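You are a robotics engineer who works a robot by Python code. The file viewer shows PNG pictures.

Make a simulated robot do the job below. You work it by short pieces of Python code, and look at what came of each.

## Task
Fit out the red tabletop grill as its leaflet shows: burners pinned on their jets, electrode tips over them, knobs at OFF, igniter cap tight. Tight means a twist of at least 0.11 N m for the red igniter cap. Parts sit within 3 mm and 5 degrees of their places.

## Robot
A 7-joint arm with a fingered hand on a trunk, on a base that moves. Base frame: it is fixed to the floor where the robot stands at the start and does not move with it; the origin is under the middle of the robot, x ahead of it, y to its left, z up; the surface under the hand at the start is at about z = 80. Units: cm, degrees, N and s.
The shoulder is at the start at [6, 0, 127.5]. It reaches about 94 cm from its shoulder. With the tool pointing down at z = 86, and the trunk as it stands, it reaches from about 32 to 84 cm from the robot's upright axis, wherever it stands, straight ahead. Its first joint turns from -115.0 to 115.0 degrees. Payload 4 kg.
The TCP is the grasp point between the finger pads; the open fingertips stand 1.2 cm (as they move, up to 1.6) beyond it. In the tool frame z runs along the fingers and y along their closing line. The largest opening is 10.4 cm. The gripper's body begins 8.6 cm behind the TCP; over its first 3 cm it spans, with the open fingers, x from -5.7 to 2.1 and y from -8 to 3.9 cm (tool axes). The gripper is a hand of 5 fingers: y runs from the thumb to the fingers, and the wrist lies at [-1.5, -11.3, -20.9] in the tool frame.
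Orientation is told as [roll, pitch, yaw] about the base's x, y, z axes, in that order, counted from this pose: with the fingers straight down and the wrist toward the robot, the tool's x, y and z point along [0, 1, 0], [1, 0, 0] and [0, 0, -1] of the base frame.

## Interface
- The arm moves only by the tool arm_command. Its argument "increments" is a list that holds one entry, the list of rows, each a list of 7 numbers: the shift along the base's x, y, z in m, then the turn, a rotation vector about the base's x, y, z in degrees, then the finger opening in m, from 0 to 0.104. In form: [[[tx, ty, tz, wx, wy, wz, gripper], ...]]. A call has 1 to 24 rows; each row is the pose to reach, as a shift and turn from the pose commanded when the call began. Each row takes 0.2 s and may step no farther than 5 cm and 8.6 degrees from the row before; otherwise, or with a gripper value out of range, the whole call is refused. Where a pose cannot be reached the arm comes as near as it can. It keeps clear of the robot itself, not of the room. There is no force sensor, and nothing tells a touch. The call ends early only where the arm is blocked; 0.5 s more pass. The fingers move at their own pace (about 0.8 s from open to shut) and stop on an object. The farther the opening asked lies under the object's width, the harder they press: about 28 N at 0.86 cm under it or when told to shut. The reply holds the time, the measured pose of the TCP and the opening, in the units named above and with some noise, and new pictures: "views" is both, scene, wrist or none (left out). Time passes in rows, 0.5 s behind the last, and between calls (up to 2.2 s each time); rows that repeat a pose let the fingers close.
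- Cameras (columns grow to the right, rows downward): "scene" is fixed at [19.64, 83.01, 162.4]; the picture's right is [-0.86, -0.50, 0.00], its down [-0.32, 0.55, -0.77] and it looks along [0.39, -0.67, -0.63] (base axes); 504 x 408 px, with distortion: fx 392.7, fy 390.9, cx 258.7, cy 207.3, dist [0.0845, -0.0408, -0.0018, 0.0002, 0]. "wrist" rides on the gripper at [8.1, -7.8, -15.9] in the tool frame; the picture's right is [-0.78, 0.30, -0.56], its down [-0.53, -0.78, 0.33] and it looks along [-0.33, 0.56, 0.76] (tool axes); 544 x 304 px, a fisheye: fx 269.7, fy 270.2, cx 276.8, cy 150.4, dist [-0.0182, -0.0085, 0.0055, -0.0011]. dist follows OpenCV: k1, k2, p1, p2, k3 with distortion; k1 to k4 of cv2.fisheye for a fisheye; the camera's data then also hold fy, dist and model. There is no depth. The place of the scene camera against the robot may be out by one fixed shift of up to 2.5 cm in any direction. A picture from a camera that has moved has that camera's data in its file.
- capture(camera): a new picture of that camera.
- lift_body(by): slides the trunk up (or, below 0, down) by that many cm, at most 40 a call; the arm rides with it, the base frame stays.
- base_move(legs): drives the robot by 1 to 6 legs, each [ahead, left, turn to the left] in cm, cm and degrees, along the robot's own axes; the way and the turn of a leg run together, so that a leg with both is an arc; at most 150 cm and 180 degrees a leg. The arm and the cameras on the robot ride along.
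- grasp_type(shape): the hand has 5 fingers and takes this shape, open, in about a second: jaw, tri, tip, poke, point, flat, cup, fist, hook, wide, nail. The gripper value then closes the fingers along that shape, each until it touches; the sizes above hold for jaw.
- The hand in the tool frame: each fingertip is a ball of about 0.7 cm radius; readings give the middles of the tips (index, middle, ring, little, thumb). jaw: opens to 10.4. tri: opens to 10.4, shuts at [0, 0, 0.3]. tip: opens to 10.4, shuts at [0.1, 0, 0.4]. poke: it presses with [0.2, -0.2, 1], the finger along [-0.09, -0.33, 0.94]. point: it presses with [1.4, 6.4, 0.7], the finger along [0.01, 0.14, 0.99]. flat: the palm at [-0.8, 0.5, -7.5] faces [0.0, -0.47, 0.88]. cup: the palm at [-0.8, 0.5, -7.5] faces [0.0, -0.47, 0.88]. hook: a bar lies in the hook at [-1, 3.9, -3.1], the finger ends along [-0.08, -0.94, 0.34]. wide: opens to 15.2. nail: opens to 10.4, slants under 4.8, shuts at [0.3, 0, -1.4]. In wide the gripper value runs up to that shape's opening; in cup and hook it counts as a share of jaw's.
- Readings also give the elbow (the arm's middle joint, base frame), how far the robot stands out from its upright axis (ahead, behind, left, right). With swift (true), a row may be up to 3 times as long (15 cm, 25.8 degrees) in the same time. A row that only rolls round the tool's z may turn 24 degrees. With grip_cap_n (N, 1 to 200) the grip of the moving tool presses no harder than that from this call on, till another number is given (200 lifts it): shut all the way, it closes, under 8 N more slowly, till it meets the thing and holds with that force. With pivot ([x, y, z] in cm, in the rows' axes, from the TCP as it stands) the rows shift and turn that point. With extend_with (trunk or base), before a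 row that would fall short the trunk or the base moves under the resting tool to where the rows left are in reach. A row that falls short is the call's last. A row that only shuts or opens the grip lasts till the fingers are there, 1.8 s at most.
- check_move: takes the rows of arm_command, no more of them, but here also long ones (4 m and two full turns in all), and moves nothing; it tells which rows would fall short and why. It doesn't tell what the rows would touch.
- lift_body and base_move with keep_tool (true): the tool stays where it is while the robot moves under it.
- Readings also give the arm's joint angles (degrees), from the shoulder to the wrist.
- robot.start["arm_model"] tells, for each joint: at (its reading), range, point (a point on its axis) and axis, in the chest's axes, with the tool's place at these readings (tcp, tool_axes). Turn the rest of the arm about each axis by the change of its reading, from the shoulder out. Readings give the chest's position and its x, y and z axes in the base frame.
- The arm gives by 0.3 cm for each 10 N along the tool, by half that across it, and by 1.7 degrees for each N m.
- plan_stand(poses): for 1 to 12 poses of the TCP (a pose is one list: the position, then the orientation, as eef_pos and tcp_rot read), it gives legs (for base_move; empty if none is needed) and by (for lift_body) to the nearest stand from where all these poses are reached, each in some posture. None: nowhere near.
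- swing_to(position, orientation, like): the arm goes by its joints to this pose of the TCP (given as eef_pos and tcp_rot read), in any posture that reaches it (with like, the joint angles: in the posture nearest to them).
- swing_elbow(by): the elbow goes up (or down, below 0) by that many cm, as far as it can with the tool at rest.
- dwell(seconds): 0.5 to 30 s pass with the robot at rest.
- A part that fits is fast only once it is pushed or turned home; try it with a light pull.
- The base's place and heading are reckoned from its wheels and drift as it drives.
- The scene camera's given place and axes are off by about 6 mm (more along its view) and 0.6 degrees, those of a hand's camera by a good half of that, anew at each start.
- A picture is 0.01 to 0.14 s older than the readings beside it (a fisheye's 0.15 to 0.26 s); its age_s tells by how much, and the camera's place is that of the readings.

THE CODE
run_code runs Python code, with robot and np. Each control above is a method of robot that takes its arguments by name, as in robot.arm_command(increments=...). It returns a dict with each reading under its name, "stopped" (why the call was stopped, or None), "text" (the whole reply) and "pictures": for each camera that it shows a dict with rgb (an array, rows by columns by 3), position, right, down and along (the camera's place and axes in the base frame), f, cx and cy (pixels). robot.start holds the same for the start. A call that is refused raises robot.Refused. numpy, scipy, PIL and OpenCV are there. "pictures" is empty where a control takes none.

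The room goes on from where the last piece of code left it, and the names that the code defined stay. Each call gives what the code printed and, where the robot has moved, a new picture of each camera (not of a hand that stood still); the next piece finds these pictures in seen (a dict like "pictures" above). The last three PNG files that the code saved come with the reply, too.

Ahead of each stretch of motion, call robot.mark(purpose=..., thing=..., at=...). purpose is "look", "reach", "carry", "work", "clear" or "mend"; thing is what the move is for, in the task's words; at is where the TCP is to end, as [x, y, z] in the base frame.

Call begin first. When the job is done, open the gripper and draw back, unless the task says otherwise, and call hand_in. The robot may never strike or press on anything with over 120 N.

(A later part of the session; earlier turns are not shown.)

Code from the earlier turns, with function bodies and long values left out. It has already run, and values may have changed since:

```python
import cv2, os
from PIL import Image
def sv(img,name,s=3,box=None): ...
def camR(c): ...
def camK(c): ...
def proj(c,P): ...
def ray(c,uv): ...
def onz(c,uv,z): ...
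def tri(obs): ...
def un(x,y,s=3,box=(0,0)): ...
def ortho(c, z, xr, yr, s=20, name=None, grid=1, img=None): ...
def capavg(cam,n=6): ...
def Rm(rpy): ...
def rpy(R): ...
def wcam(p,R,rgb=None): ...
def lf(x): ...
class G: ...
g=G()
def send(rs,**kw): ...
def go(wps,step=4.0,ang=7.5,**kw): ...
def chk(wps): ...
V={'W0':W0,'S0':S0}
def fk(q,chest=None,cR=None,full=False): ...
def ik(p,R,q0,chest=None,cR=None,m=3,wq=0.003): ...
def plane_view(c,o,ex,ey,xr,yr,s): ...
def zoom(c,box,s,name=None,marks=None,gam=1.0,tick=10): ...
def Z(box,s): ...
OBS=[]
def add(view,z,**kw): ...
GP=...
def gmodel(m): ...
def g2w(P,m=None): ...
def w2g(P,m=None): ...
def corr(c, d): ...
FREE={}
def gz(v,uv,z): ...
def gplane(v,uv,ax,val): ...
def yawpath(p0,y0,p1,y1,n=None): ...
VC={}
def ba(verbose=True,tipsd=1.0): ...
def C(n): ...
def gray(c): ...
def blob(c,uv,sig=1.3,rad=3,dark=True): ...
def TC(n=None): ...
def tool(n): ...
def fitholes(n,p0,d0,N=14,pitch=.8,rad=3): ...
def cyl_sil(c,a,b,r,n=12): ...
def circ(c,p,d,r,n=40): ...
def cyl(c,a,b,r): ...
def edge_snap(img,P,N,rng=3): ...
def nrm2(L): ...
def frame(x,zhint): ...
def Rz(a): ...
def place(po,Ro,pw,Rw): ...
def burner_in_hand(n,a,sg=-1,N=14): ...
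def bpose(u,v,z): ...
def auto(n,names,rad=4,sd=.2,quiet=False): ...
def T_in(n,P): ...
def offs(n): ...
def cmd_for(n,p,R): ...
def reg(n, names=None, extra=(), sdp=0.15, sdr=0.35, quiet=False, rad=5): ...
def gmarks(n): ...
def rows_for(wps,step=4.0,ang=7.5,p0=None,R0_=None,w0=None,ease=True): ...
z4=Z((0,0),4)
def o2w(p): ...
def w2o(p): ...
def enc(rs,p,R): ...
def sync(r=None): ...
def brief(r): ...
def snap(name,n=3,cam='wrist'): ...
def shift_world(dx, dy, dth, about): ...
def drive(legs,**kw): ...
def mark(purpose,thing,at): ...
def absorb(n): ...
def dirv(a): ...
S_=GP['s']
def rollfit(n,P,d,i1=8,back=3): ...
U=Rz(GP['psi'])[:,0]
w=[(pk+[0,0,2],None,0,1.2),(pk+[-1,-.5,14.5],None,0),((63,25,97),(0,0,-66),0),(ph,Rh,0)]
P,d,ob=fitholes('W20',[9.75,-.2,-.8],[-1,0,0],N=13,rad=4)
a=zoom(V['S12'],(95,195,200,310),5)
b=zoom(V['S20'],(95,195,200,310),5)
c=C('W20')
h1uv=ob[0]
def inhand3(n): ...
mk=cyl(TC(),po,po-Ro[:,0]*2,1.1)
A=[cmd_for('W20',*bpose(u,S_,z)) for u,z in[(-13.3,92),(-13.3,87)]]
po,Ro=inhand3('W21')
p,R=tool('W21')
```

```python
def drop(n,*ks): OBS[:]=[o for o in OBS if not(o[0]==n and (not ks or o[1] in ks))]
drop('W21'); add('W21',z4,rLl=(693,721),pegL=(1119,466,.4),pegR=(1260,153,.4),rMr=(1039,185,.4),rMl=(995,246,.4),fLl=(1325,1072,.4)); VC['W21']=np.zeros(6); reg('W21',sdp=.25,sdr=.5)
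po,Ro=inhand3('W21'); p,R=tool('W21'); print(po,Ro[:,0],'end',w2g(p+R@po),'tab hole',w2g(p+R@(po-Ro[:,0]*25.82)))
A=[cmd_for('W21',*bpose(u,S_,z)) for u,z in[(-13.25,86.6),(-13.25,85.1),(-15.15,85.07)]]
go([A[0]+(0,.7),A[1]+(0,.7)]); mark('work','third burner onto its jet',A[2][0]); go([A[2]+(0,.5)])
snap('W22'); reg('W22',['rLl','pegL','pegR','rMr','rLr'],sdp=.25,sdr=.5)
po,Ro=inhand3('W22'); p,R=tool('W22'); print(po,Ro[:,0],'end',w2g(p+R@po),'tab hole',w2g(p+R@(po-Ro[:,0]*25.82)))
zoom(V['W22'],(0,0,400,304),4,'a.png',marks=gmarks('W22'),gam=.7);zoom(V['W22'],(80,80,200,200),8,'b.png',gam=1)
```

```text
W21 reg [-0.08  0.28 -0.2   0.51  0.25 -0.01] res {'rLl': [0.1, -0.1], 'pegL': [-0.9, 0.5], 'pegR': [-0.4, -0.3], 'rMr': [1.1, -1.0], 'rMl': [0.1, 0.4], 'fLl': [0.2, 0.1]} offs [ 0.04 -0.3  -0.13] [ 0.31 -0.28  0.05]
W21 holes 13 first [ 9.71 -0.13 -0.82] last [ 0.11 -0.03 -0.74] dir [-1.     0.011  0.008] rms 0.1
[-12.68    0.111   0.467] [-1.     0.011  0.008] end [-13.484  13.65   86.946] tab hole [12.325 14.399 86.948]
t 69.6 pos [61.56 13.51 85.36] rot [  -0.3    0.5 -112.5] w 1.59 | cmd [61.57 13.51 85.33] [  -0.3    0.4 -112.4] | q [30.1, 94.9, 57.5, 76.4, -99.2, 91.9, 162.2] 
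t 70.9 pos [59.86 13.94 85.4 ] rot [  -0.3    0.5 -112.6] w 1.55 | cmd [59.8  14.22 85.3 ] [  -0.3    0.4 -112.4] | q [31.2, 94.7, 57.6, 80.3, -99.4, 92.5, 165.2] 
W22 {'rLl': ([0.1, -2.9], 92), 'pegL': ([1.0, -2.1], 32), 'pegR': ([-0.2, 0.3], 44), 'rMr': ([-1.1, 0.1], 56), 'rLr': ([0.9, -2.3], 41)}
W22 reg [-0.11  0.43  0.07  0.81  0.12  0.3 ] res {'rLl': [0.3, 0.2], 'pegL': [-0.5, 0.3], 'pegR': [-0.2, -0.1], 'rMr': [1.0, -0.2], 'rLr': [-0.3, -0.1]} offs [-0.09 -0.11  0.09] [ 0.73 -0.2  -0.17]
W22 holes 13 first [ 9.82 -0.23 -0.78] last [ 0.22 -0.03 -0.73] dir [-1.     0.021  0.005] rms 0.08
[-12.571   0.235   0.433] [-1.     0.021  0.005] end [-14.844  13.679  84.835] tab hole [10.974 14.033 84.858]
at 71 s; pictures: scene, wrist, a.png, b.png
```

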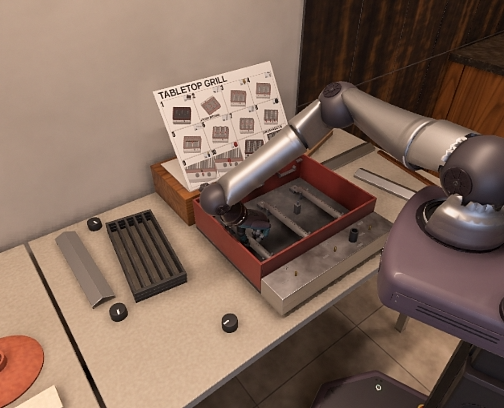

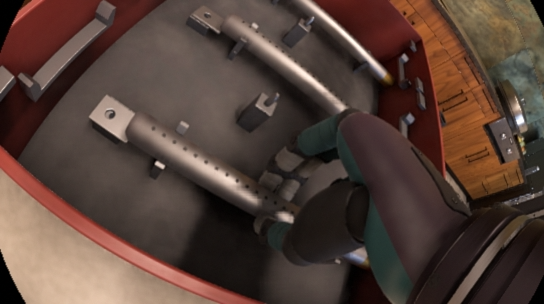

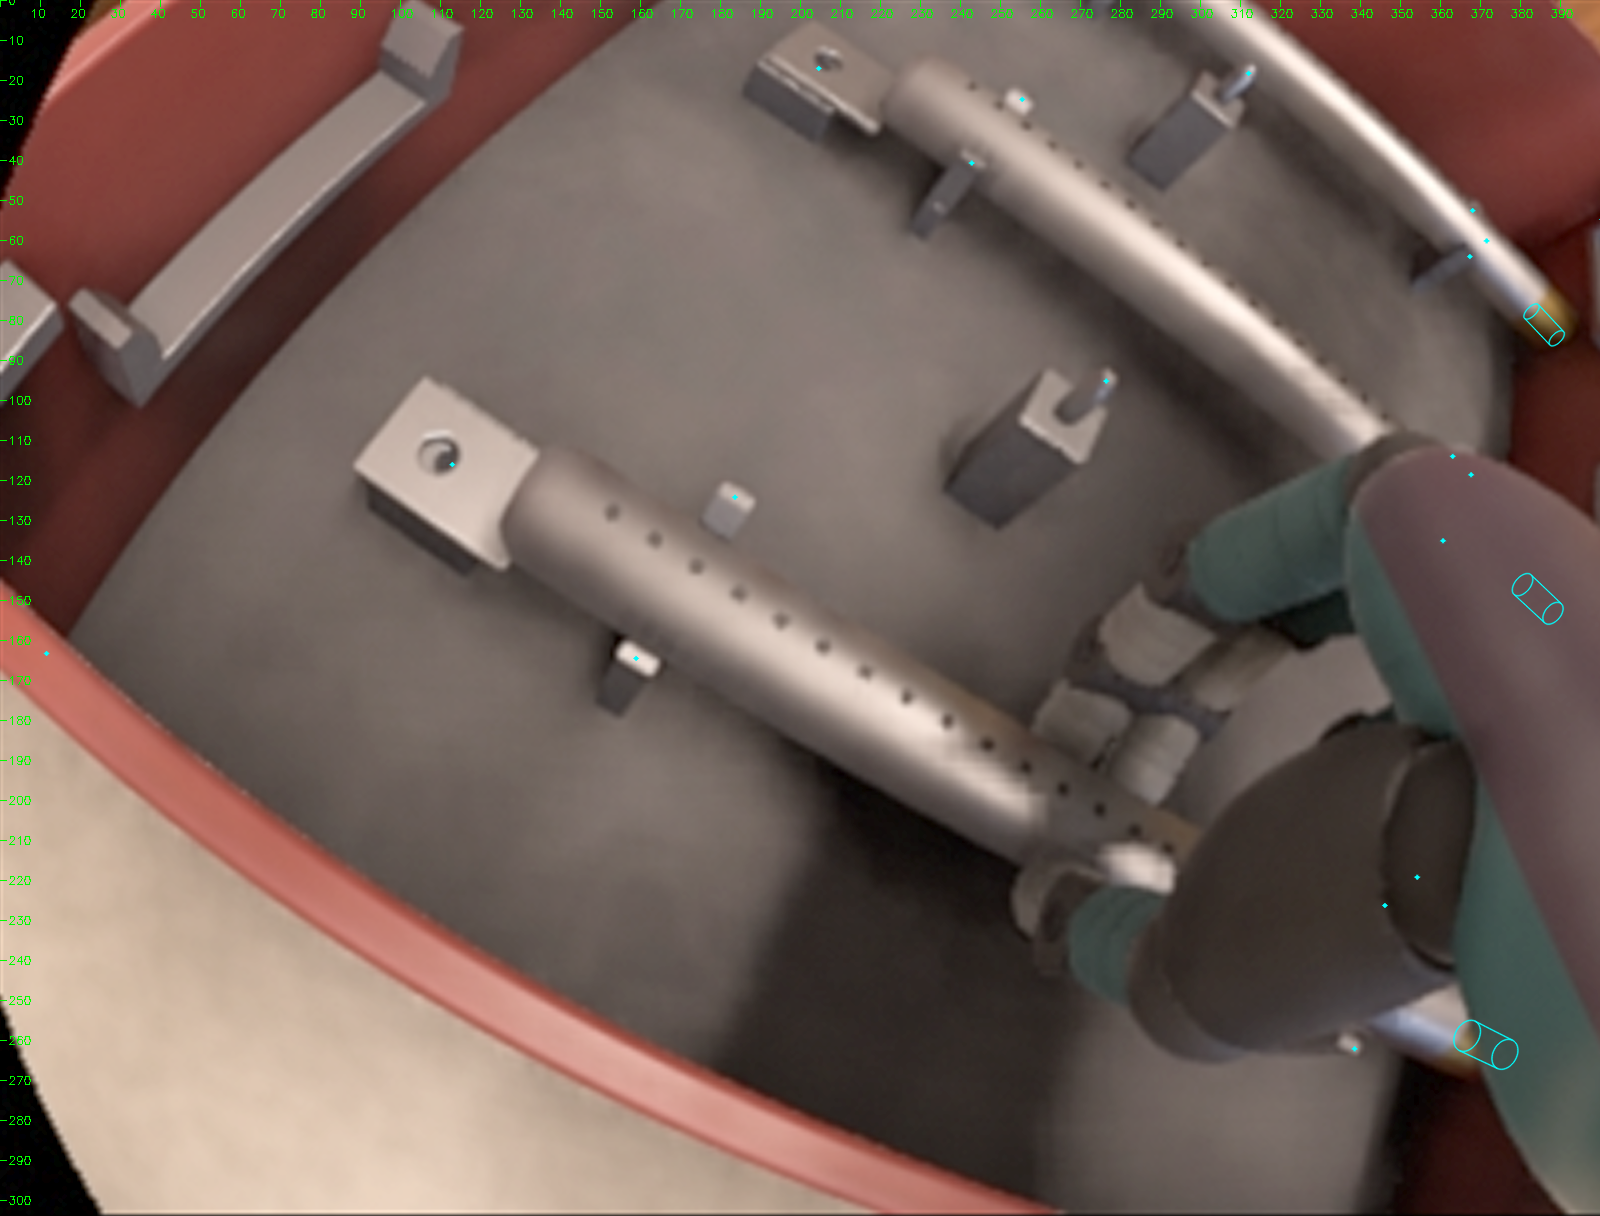

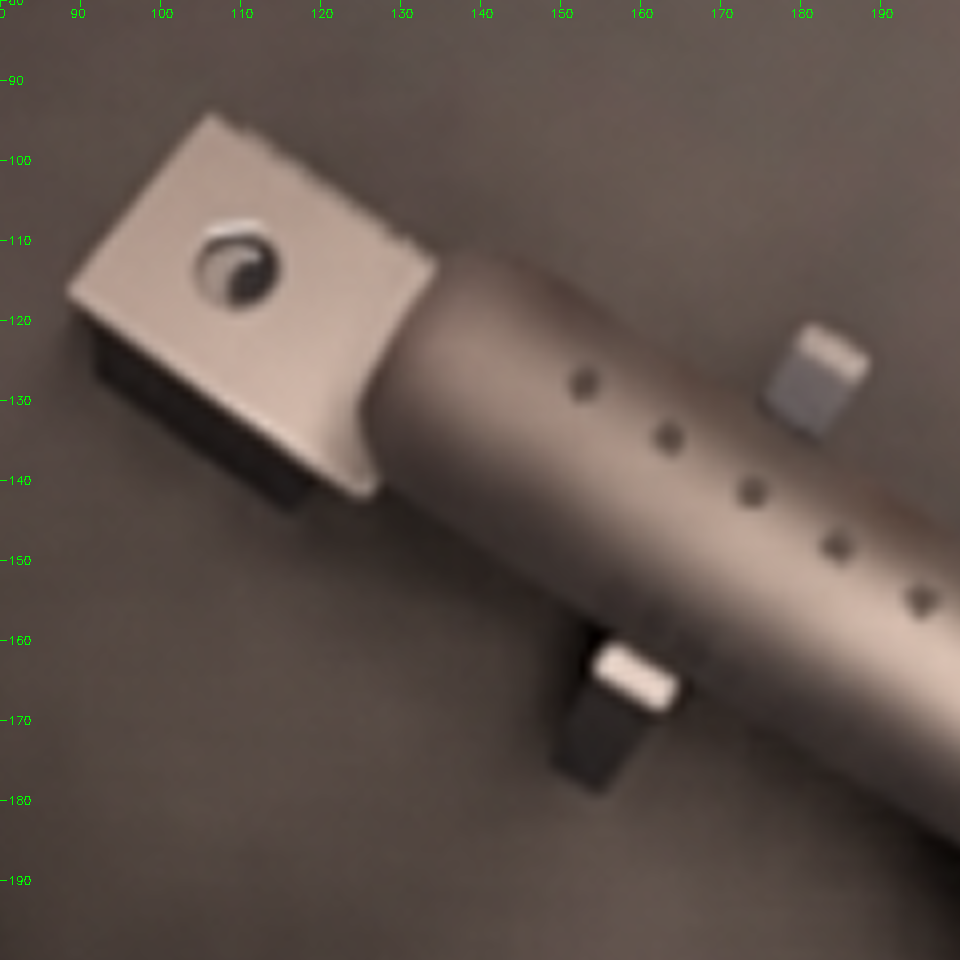

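```python
go([(g.p-U*.23,None,0,.5)])
snap('W23'); reg('W23',['rLl','pegL','pegR','rMr','rLr'],sdp=.25,sdr=.5,quiet=True)
po,Ro=inhand3('W23'); p,R=tool('W23'); print(po,Ro[:,0],'end',w2g(p+R@po),'tab hole',w2g(p+R@(po-Ro[:,0]*25.82)))
zoom(V['W23'],(80,80,200,200),8,'b.png',gam=1)
```

```text
t 71.5 pos [59.79 14.19 85.53] rot [  -0.3    0.5 -112.6] w 1.55 | cmd [59.59 14.3  85.3 ] [  -0.3    0.4 -112.4] | q [31.2, 94.7, 57.6, 80.6, -99.5, 92.5, 165.5] 
W23 reg [-0.16  0.42  0.05  0.74 -0.12  0.33] res {'rLl': [0.1, 0.0], 'pegL': [-0.3, 0.5], 'pegR': [-0.3, -0.2], 'rMr': [0.8, -0.3], 'rLr': [-0.1, -0.1]} offs [-0.18 -0.12  0.07] [ 0.71  0.07 -0.03]
W23 holes 13 first [ 9.82 -0.23 -0.76] last [ 0.22 -0.03 -0.74] dir [-1.     0.021  0.003] rms 0.06
[-12.573   0.235   0.396] [-1.     0.021  0.002] end [-14.999  13.749  84.839] tab hole [10.819 14.04  84.903]
at 71 s; pictures: scene, wrist, b.png
```

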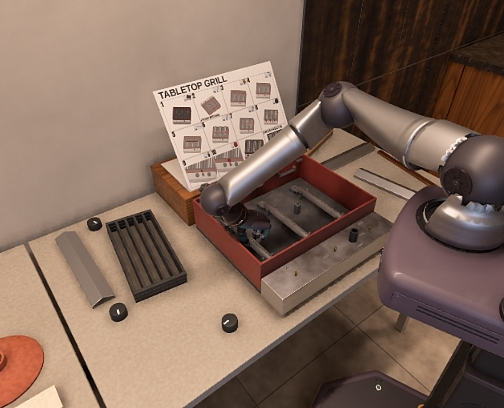

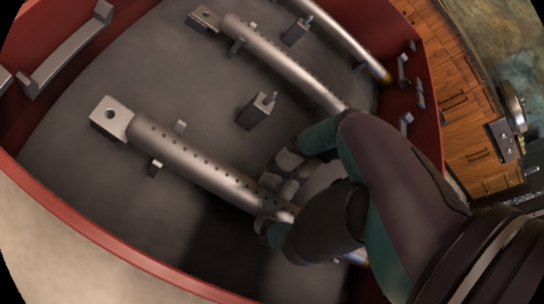

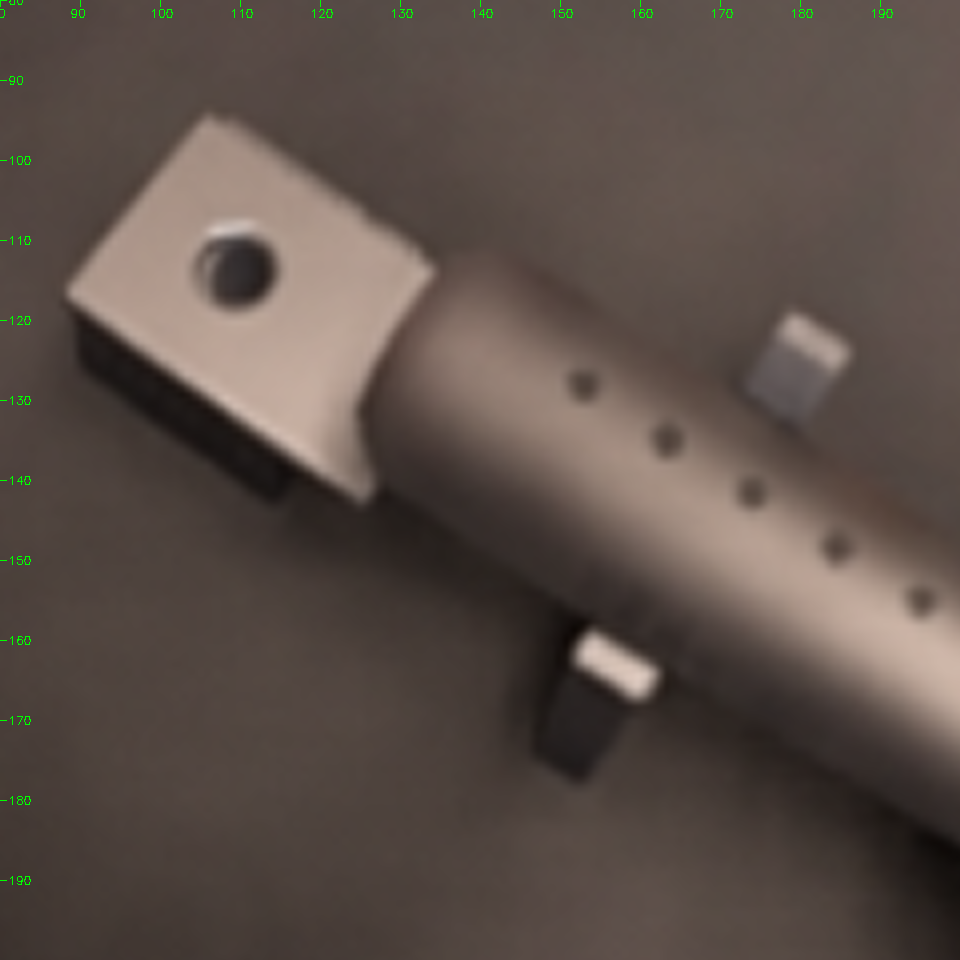

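```python
mark('clear','third burner',[66,0,100])
go([(None,None,3.4)])
go([(g.p+[0,0,3],None,3.4,1.5),(g.p+[0,0,9],None,3.4),((63,6,97),(0,0,-100),3.4)]); snap('W24'); snap('S24',cam='scene'); reg('W24',['rLl','rMr','pegR','rRr'],sdp=.25,sdr=.5)
zoom(V['W24'],(0,0,400,304),4,'a.png',marks=gmarks('W24'),gam=.7)
a=zoom(V['S0'],(370,100,504,340),4,gam=.7); b=zoom(V['S24'],(370,100,504,340),4,gam=.7); Image.fromarray(np.hstack([a,b])).save('b.png')
```

```text
t 73.1 pos [59.68 14.26 85.23] rot [  -0.3    0.5 -112.5] w 3.46 | cmd [59.59 14.3  85.3 ] [  -0.3    0.4 -112.4] | q [31.2, 94.7, 57.5, 80.7, -99.5, 92.4, 165.5] 
t 75.3 pos [63.06  5.92 97.17] rot [  0.    0.  -99.9] w 3.46 | cmd [63.  6. 97.] [   0.    0. -100.] | q [42.0, 79.9, 61.6, 87.8, -100.3, 92.2, 145.2] 
W24 {'rLl': ([0.4, -0.9], 53), 'rMr': ([-0.0, -1.9], 28), 'pegR': ([-0.4, 1.2], 15), 'rRr': ([-0.7, -0.9], 16)}
W24 reg [-0.12  0.   -0.11 -0.18  0.26 -0.03] res {'rLl': [-0.1, -0.1], 'rMr': [-0.1, 1.0], 'pegR': [0.0, -2.0], 'rRr': [0.2, 0.2]} offs [-0.08 -0.27 -0.21] [-0.09 -0.45  0.16]
at 75 s; pictures: scene, wrist, a.png, b.png
```

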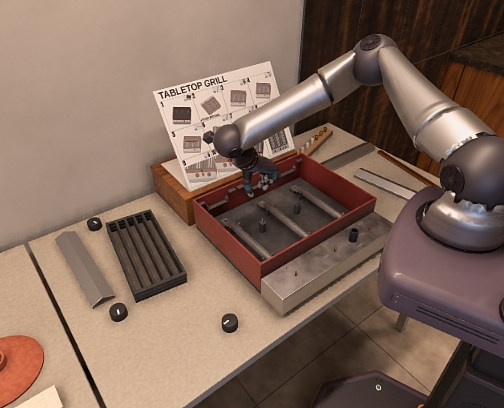

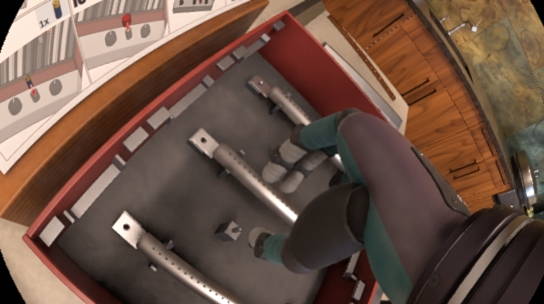

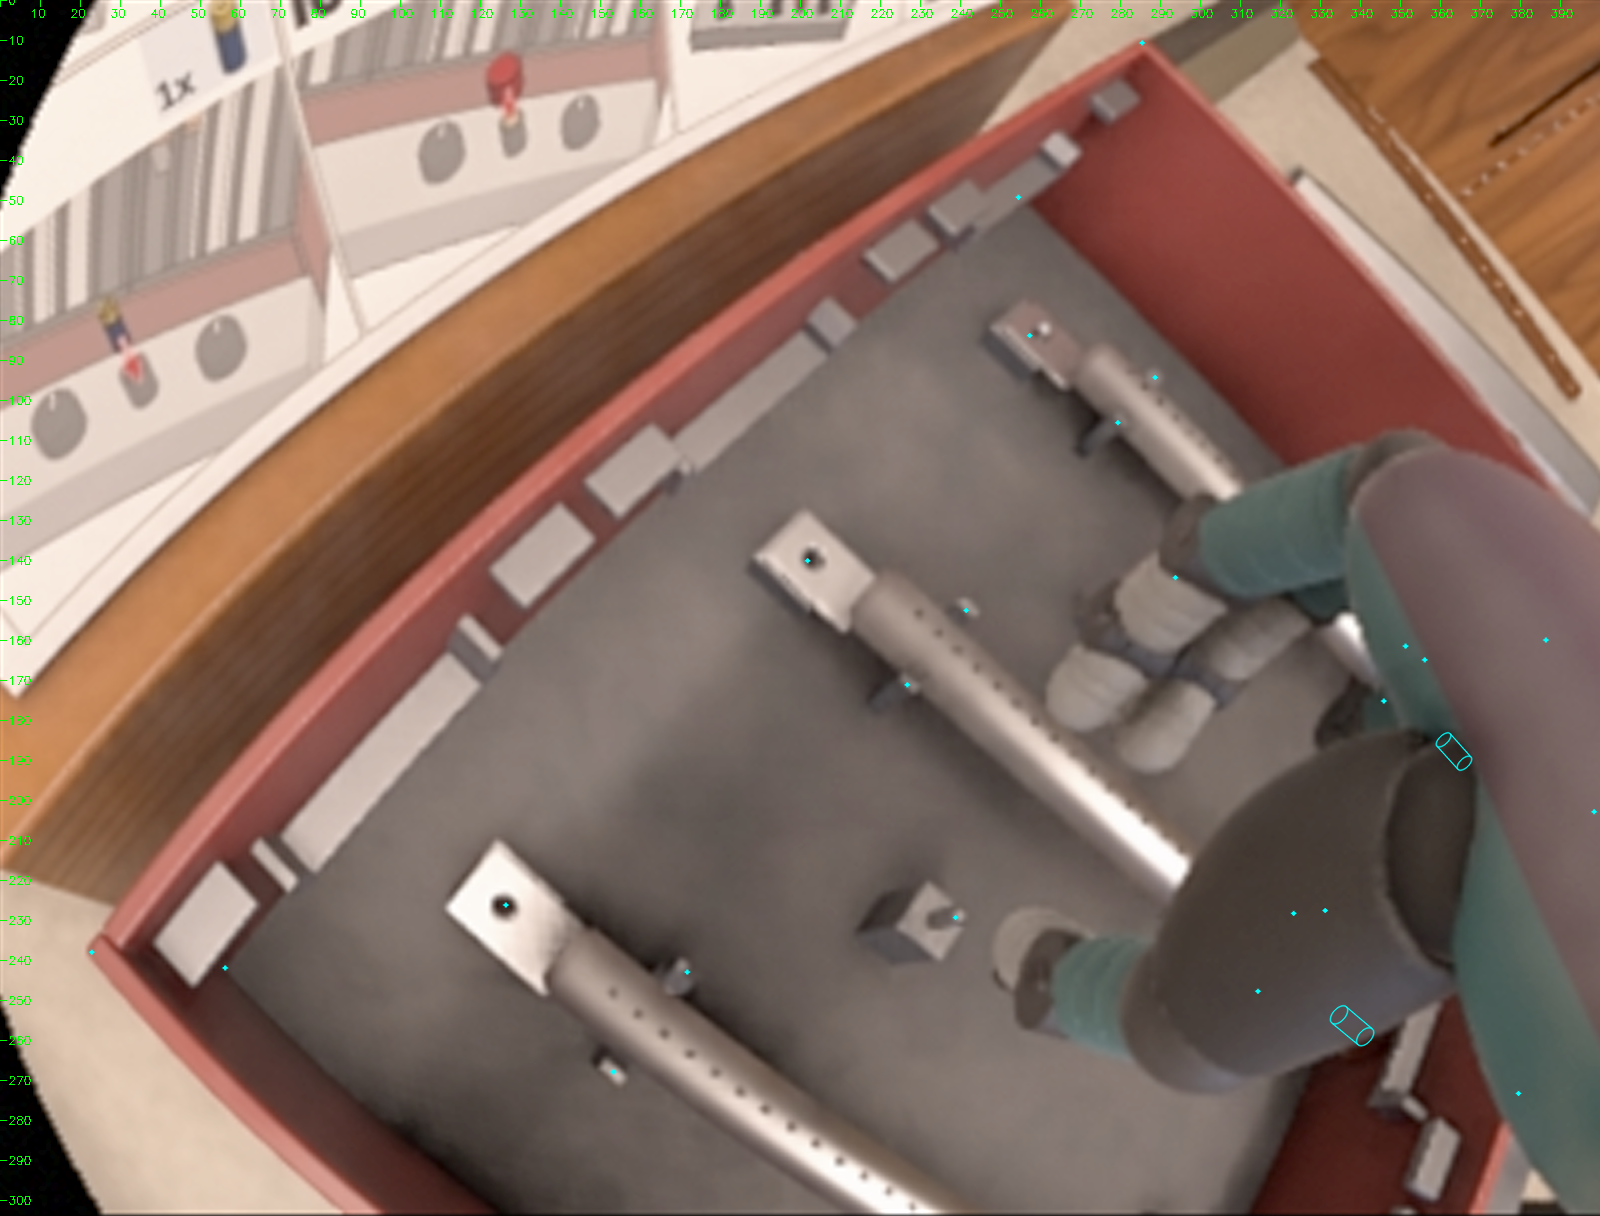

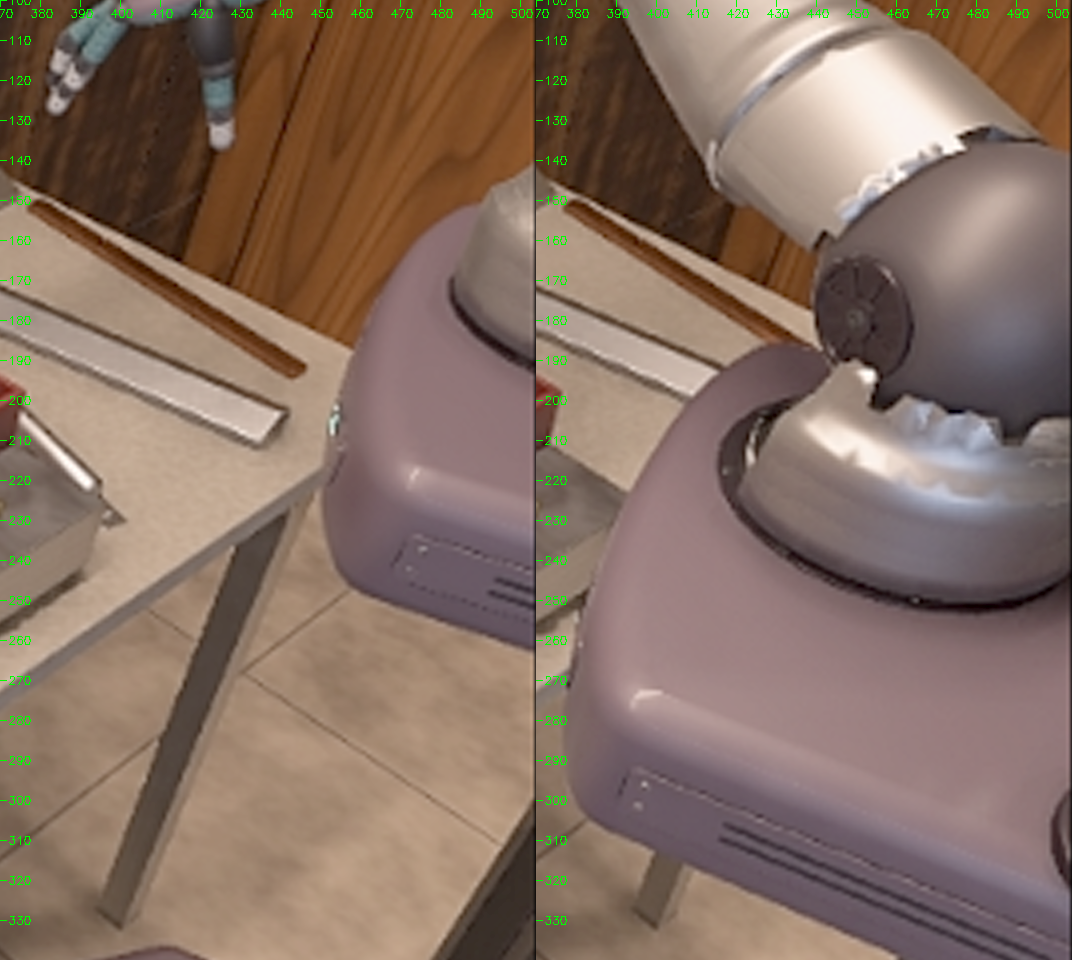

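```python
ca=C('S0'); cb=dict(C('S24')); sh=o2w([8.24,21.05,0]); cb['position']=cb['position']-sh
for nm,a,b in[('screw',(422,549),(644,786)),('vent',(497,580),(724,826)),('corner low',(350,583),(588,822)),('light',(333,420),(573,655))]:
    print(nm,tri([(ca,Z((370,100),4)(*a)),(cb,Z((370,100),4)(b[0]-536,b[1]))]))
print('leg foot',onz(ca,Z((370,100),4)(118,925),0),'leg top',onz(ca,Z((370,100),4)(262,530),77))
drop('W24','pegR'); add('W24',z4,pegL=(956,918,.4),rimBR=(1143,42,.6),rimBL=(88,948,.6),rMl=(910,683,.4)); reg('W24',sdp=.25,sdr=.5)
zoom(V['W24'],(235,60,290,115),16,'a.png',marks=[circ(C('W24'),g2w([GP['padu'],-S_,84.15]),[0,0,1],.37)],gam=.8)
print([gz('W24',z4(*a),84.15) for a in[(504,905),(812,558),(1040,332)]])
```

```text
screw (array([ 10.775,  17.485, 113.488]), [array([-0.7, -0.7]), array([0.7, 0.8])])
vent (array([  7.689,  17.501, 113.127]), [array([-0.9, -0.8]), array([0.9, 1. ])])
corner low (array([ 12.517,  16.914, 109.674]), [array([0.4, 0.4]), array([-0.4, -0.4])])
light (array([ 15.395,  14.917, 116.694]), [array([2.1, 2. ]), array([-2.2, -2.4])])
leg foot [ 14.699 -43.909   0.   ] leg top [ 16.081 -26.115  77.   ]
W24 reg [-0.16  0.15 -0.02 -0.01  0.25  0.06] res {'rLl': [-0.1, -0.1], 'rMr': [0.2, 0.7], 'rRr': [0.4, -0.0], 'pegL': [0.1, -0.5], 'rimBR': [-0.2, -0.2], 'rimBL': [0.0, 0.2], 'rMl': [-0.5, -0.0]} offs [-0.04 -0.3  -0.08] [ 0.08 -0.37  0.12]
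[array([10.667, 14.041, 84.15 ]), array([10.594, -0.015, 84.15 ]), array([ 10.458, -14.26 ,  84.15 ])]
at 75 s; pictures: a.png
```

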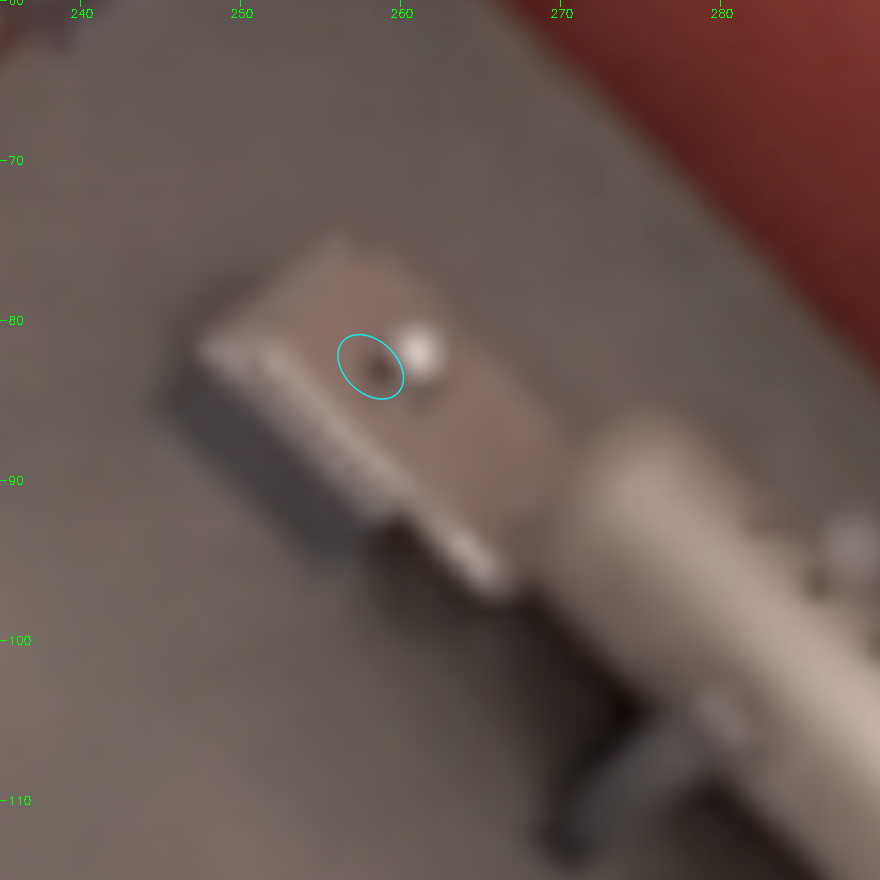

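```python
mark('reach','first pin',[69.3,-52,84.3])
go([((55,1,98),(0,0,-65),3.2)])
drive([[4.6,-29,0]]); snap('W25'); snap('S25',cam='scene')
zoom(V['W25'],(0,0,400,304),4,'a.png',marks=gmarks('W25')+[proj(C('W25'),FREE[k]) for k in FREE],gam=.8)
```

```text
t 77.0 pos [54.95  0.86 97.99] rot [  0.    0.1 -65.3] w 3.24 | cmd [55.  1. 98.] [ -0.   0. -65.] | q [63.0, 70.4, 57.3, 115.4, -120.7, 71.2, 127.4] 
time_s: 79.4
eef_pos: [59.65, -27.86, 97.92]
tcp_rot: [0.0, 0.1, -65.4]
width: 3.24
shape: tri
fingertips: [[0.87, 2.29, 0.42], [-0.67, 2.29, 0.51], [-2.45, -0.71, -5.51], [-3.6, -0.82, -6.15], [-0.03, -2.4, 0.3]]
joint angles: [63.1, 70.4, 57.2, 115.4, -120.7, 71.2, 127.4]
elbow: [33.66, -37.59, 140.16]
trunk travel left (down, up): [-86.3, 12.7]
robot x, y, heading: [12.48, -8.14, -0.1]
stands out: [51.0, 27.6, 27.6, 38.0]
chest position: [12.75, -8.2, 128.3]
chest axes: [[1.0, -0.0057, -0.0012], [0.0057, 1.0, 0.0007], [0.0012, -0.0007, 1.0]]
at 79 s; pictures: scene, wrist, a.png
```

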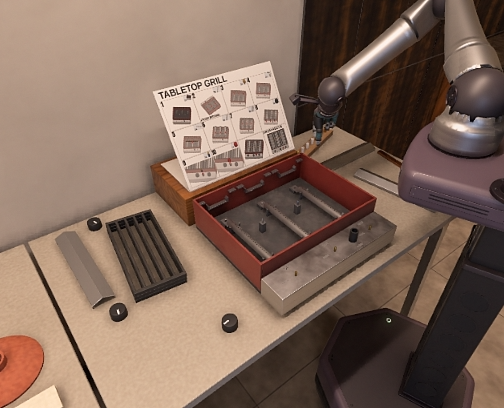

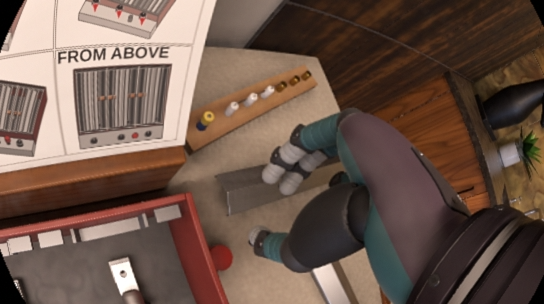

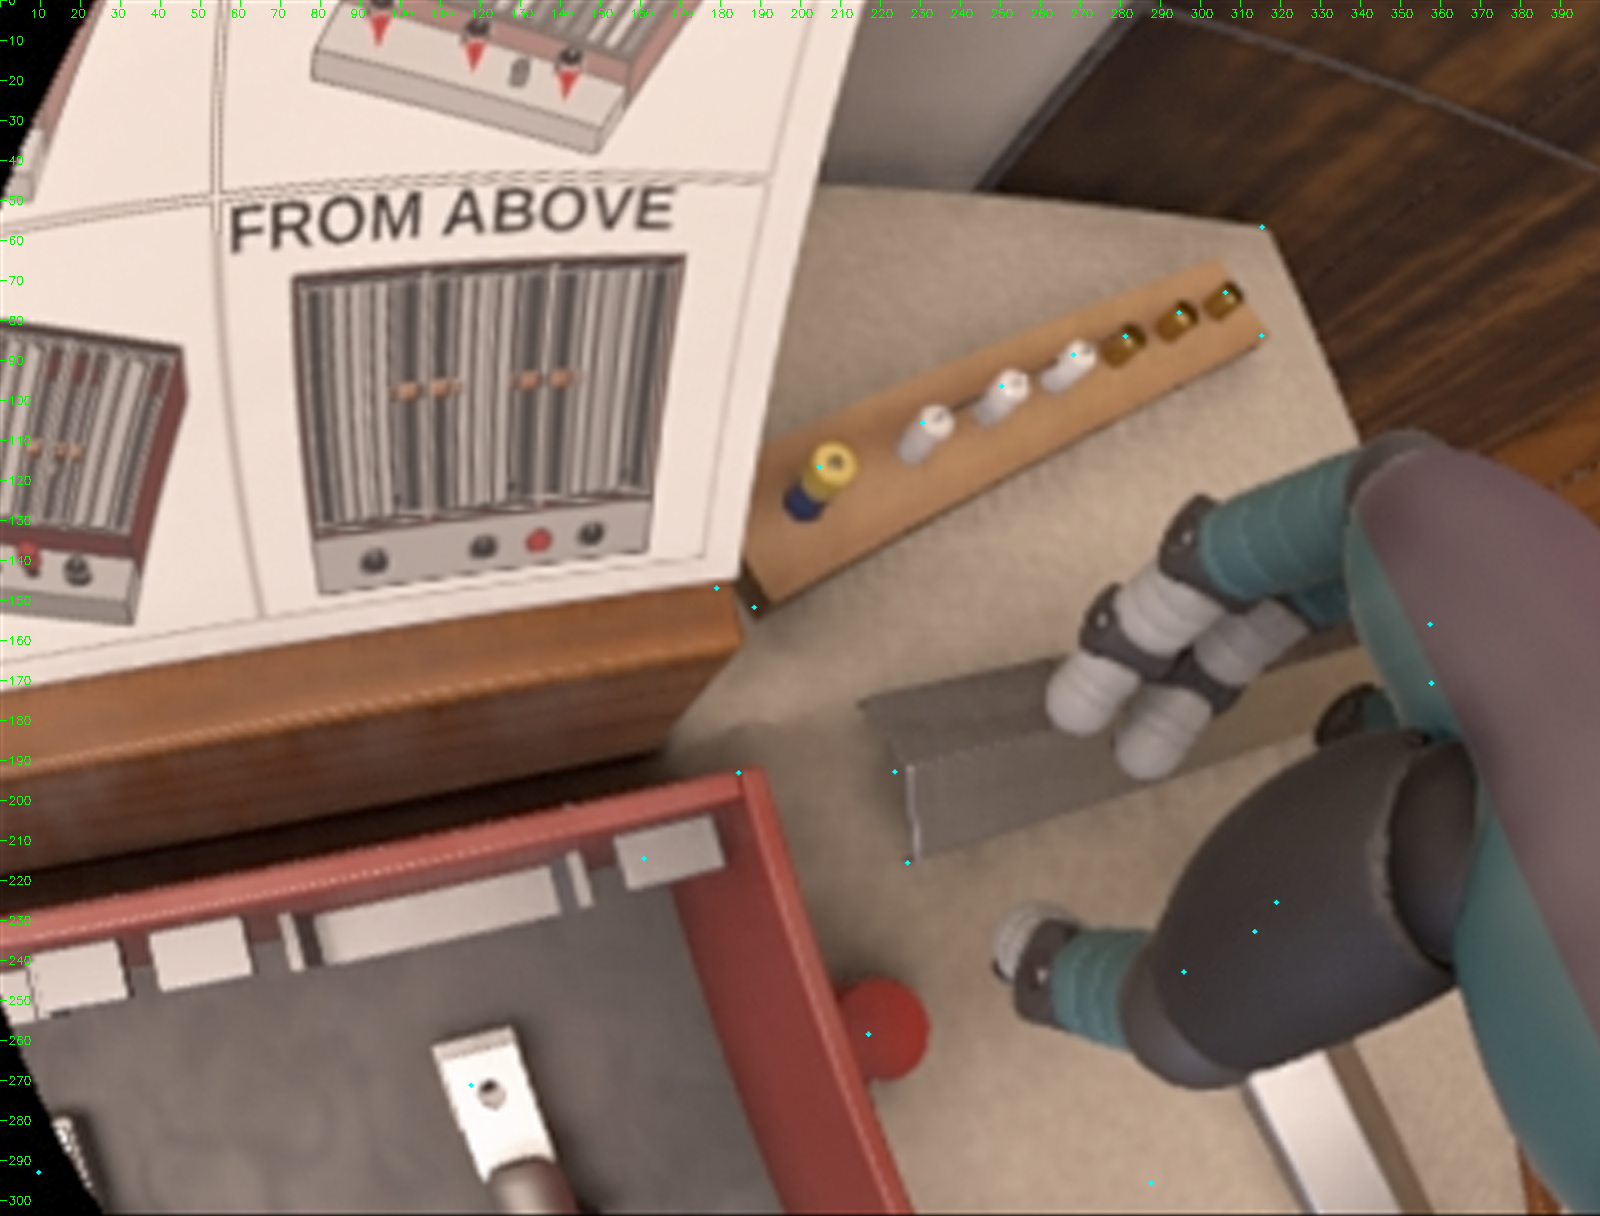

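```python
add('W25',z4,rimBR=(762,768,.7),lfBR=(738,578,.7),tabC=(1269,229,.5),bat=(834,464,.4),e1=(936,422,.4),e2=(1013,383,.4),e3=(1081,354,.4),hFR=(1268,338,.6),tBr=(910,767,.5),tBn=(919,856,.7),padR=(489,1082,.6))
reg('W25',sdp=.6,sdr=.5); absorb('W25'); reg('W25')
zoom(V['W25'],(185,55,325,160),11,'a.png',gam=.8); zoom(V['W25'],(95,245,155,304),16,'b.png',gam=1.5,marks=[circ(C('W25'),g2w([GP['padu'],-S_,83.95]),[0,0,1],.27)])
```

```text
W25 reg [-0.47  0.2  -0.28  0.16  0.07  0.06] res {'rimBR': [-0.1, -0.7], 'lfBR': [0.0, 1.0], 'tabC': [-0.5, -0.2], 'bat': [0.0, 0.0], 'e1': [-0.2, -0.2], 'e2': [-0.0, 0.4], 'e3': [0.7, -0.0], 'hFR': [-0.0, -0.6], 'tBr': [-0.3, 0.1], 'tBn': [0.6, 0.6], 'padR': [-0.3, -0.4]} offs [ 0.04 -0.57 -0.03] [ 0.28 -0.12 -0.12]
odo [0.032 0.147 0.084]
W25 reg [-0.05  0.04  0.03  0.09  0.06  0.04] res {'rimBR': [-0.1, -0.7], 'lfBR': [0.0, 1.2], 'tabC': [-0.4, -0.3], 'bat': [0.0, 0.1], 'e1': [-0.2, -0.2], 'e2': [-0.0, 0.4], 'e3': [0.7, 0.0], 'hFR': [-0.0, -0.6], 'tBr': [-0.3, 0.1], 'tBn': [0.5, 0.5], 'padR': [-0.2, -0.5]} offs [ 0.19 -0.06 -0.07] [ 0.22 -0.17 -0.1 ]
at 79 s; pictures: a.png, b.png
```

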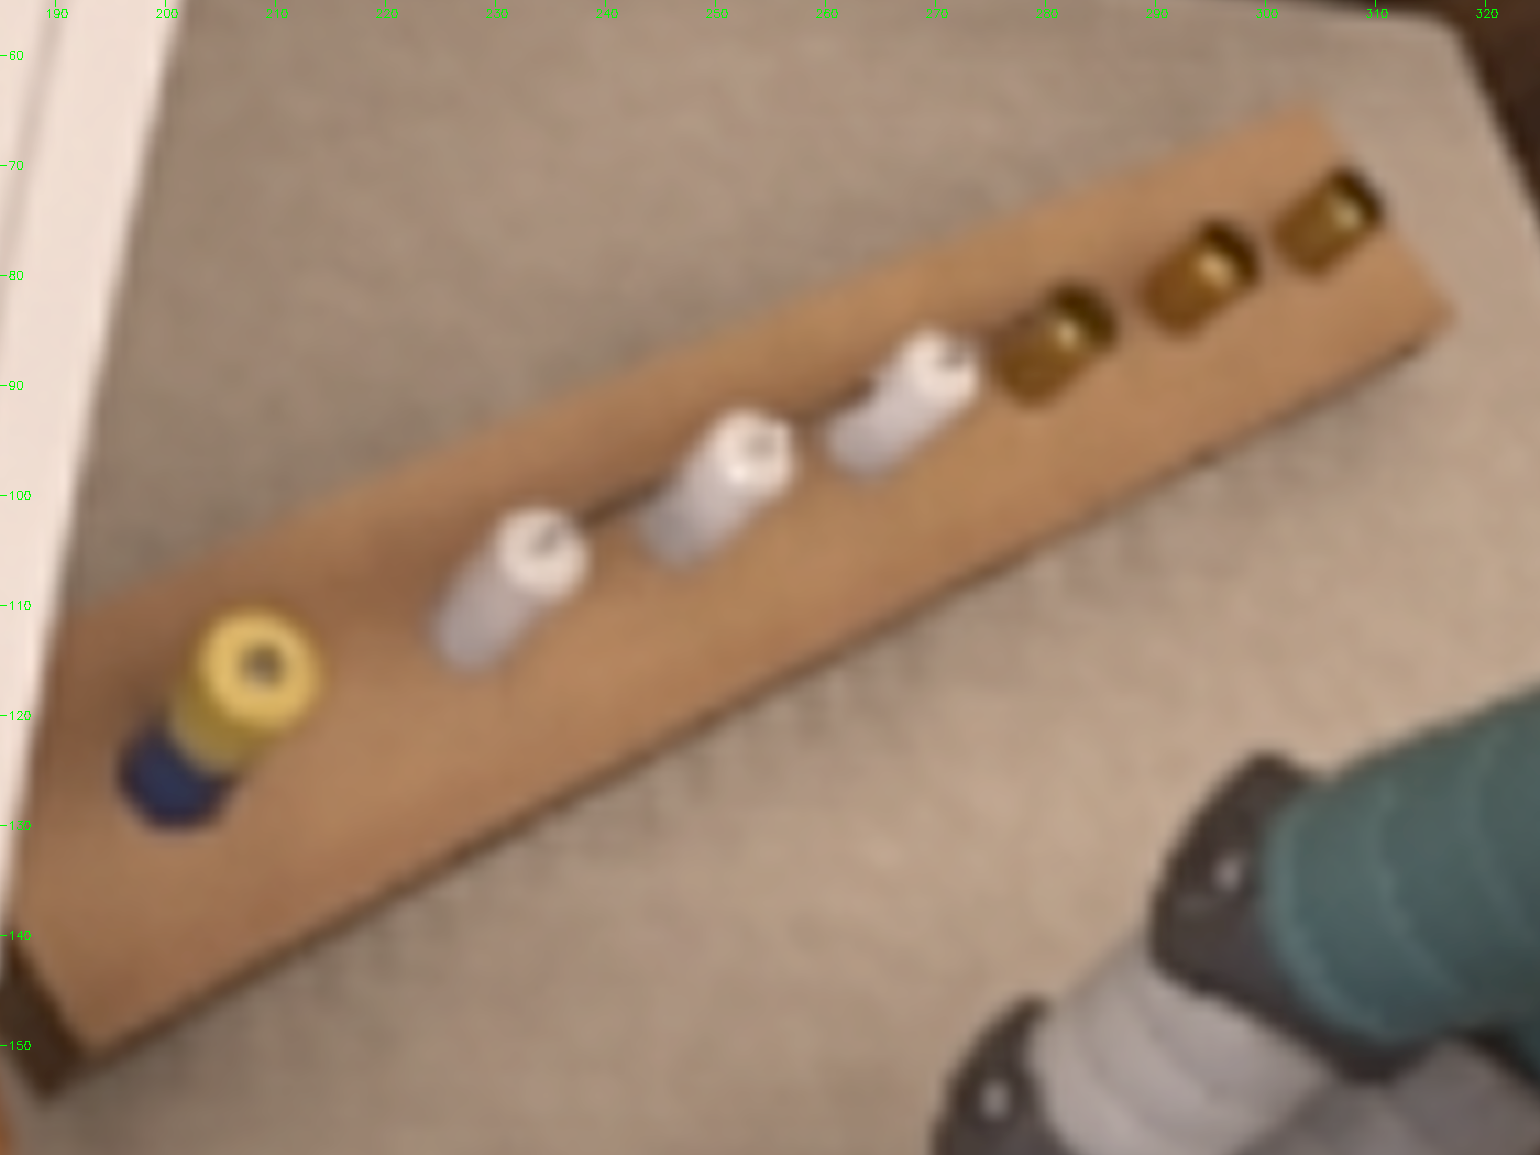

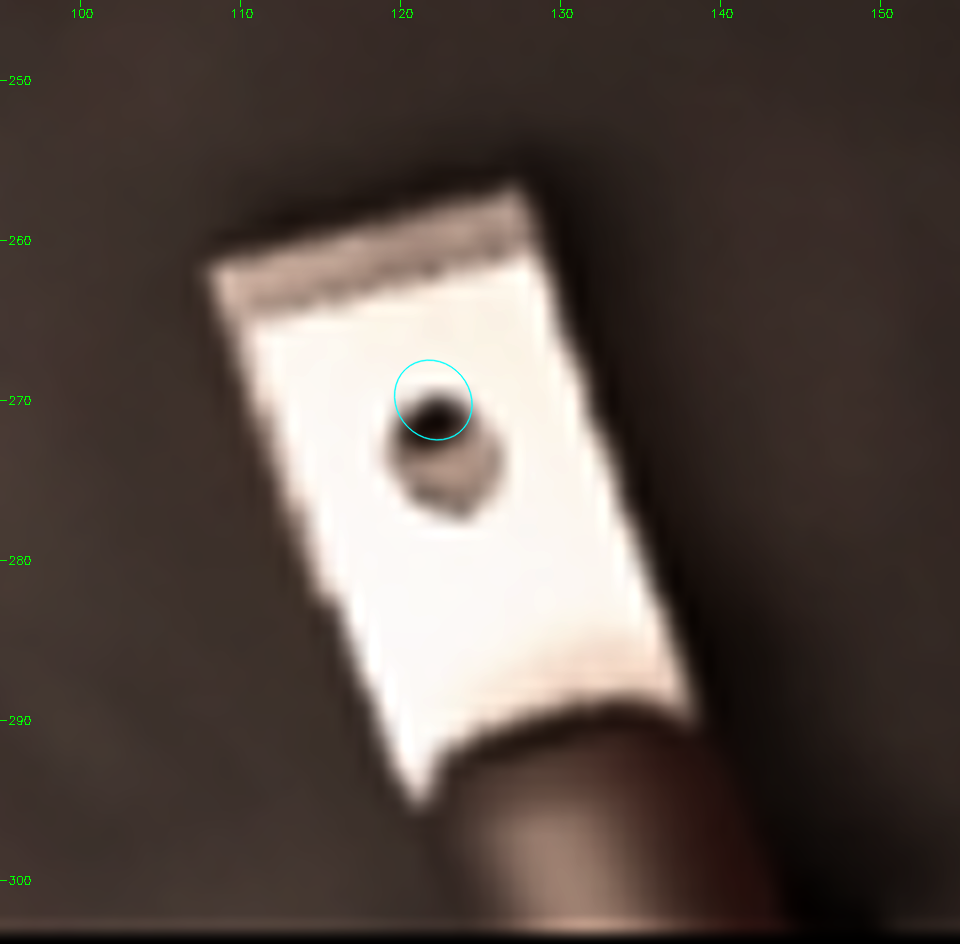

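```python
zq=Z((185,55),11)
add('W25',zq,p1=(1082,316,.4),p2=(1227,252,.4),p3=(1355,199,.4))
for k in['bat','e1','e2','e3','p1','p2','p3']: print(k,tri([(C(o[0]),o[2]) for o in OBS if o[1]==k]))
mark('reach','first pin',[69,-59.6,83.8])
w=[((63,-42,95),(0,0,-42),3),((68.9,-59.6,88.5),(0,0,-20),3)]; chk(w); go(w); snap('W26')
zoom(V['W26'],(60,60,340,304),5,'a.png',gam=.8)
```

```text
bat (array([ 70.191, -35.665,  85.494]), [array([-0., -0.]), array([-0.,  0.]), array([0., 0.])])
e1 (array([ 69.981, -40.698,  84.648]), [array([0. , 0.2]), array([0.1, 0. ]), array([-0.1, -0.1])])
e2 (array([ 69.893, -44.804,  84.63 ]), [array([-0.2, -0.2]), array([ 0.5, -0.4]), array([0.3, 0.4]), array([-0.1,  0.1])])
e3 (array([ 69.507, -48.199,  85.264]), [array([-0.2,  0. ]), array([-0.1,  0.1]), array([ 0.5, -0. ])])
p1 (array([ 69.32 , -51.948,  84.779]), [array([-0.3, -0.1]), array([ 0.1, -0. ]), array([0. , 0.1])])
p2 (array([ 69.119, -55.838,  84.839]), [array([ 0. , -0.1]), array([-0.1,  0.1]), array([0.3, 0.1])])
p3 (array([ 68.943, -59.762,  84.815]), [array([ 0.3, -0.1]), array([-0.2,  0.1]), array([0.2, 0.1])])
every row is in reach
fingertips at the last pose, as now bent (base frame): [[71.2, -59.8, 88.1], [70.6, -61.4, 88.1], [67.2, -61.9, 94.0], [66.8, -62.9, 94.7], [66.5, -59.0, 88.2]]
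t 82.7 pos [ 68.94 -59.68  88.38] rot [  0.1   0.  -20.1] w 3.02 | cmd [ 68.9 -59.6  88.5] [  0.   0. -20.] | q [71.3, 98.4, 65.1, 42.3, -65.2, 31.0, -18.0]
at 83 s; pictures: scene, wrist, a.png
```

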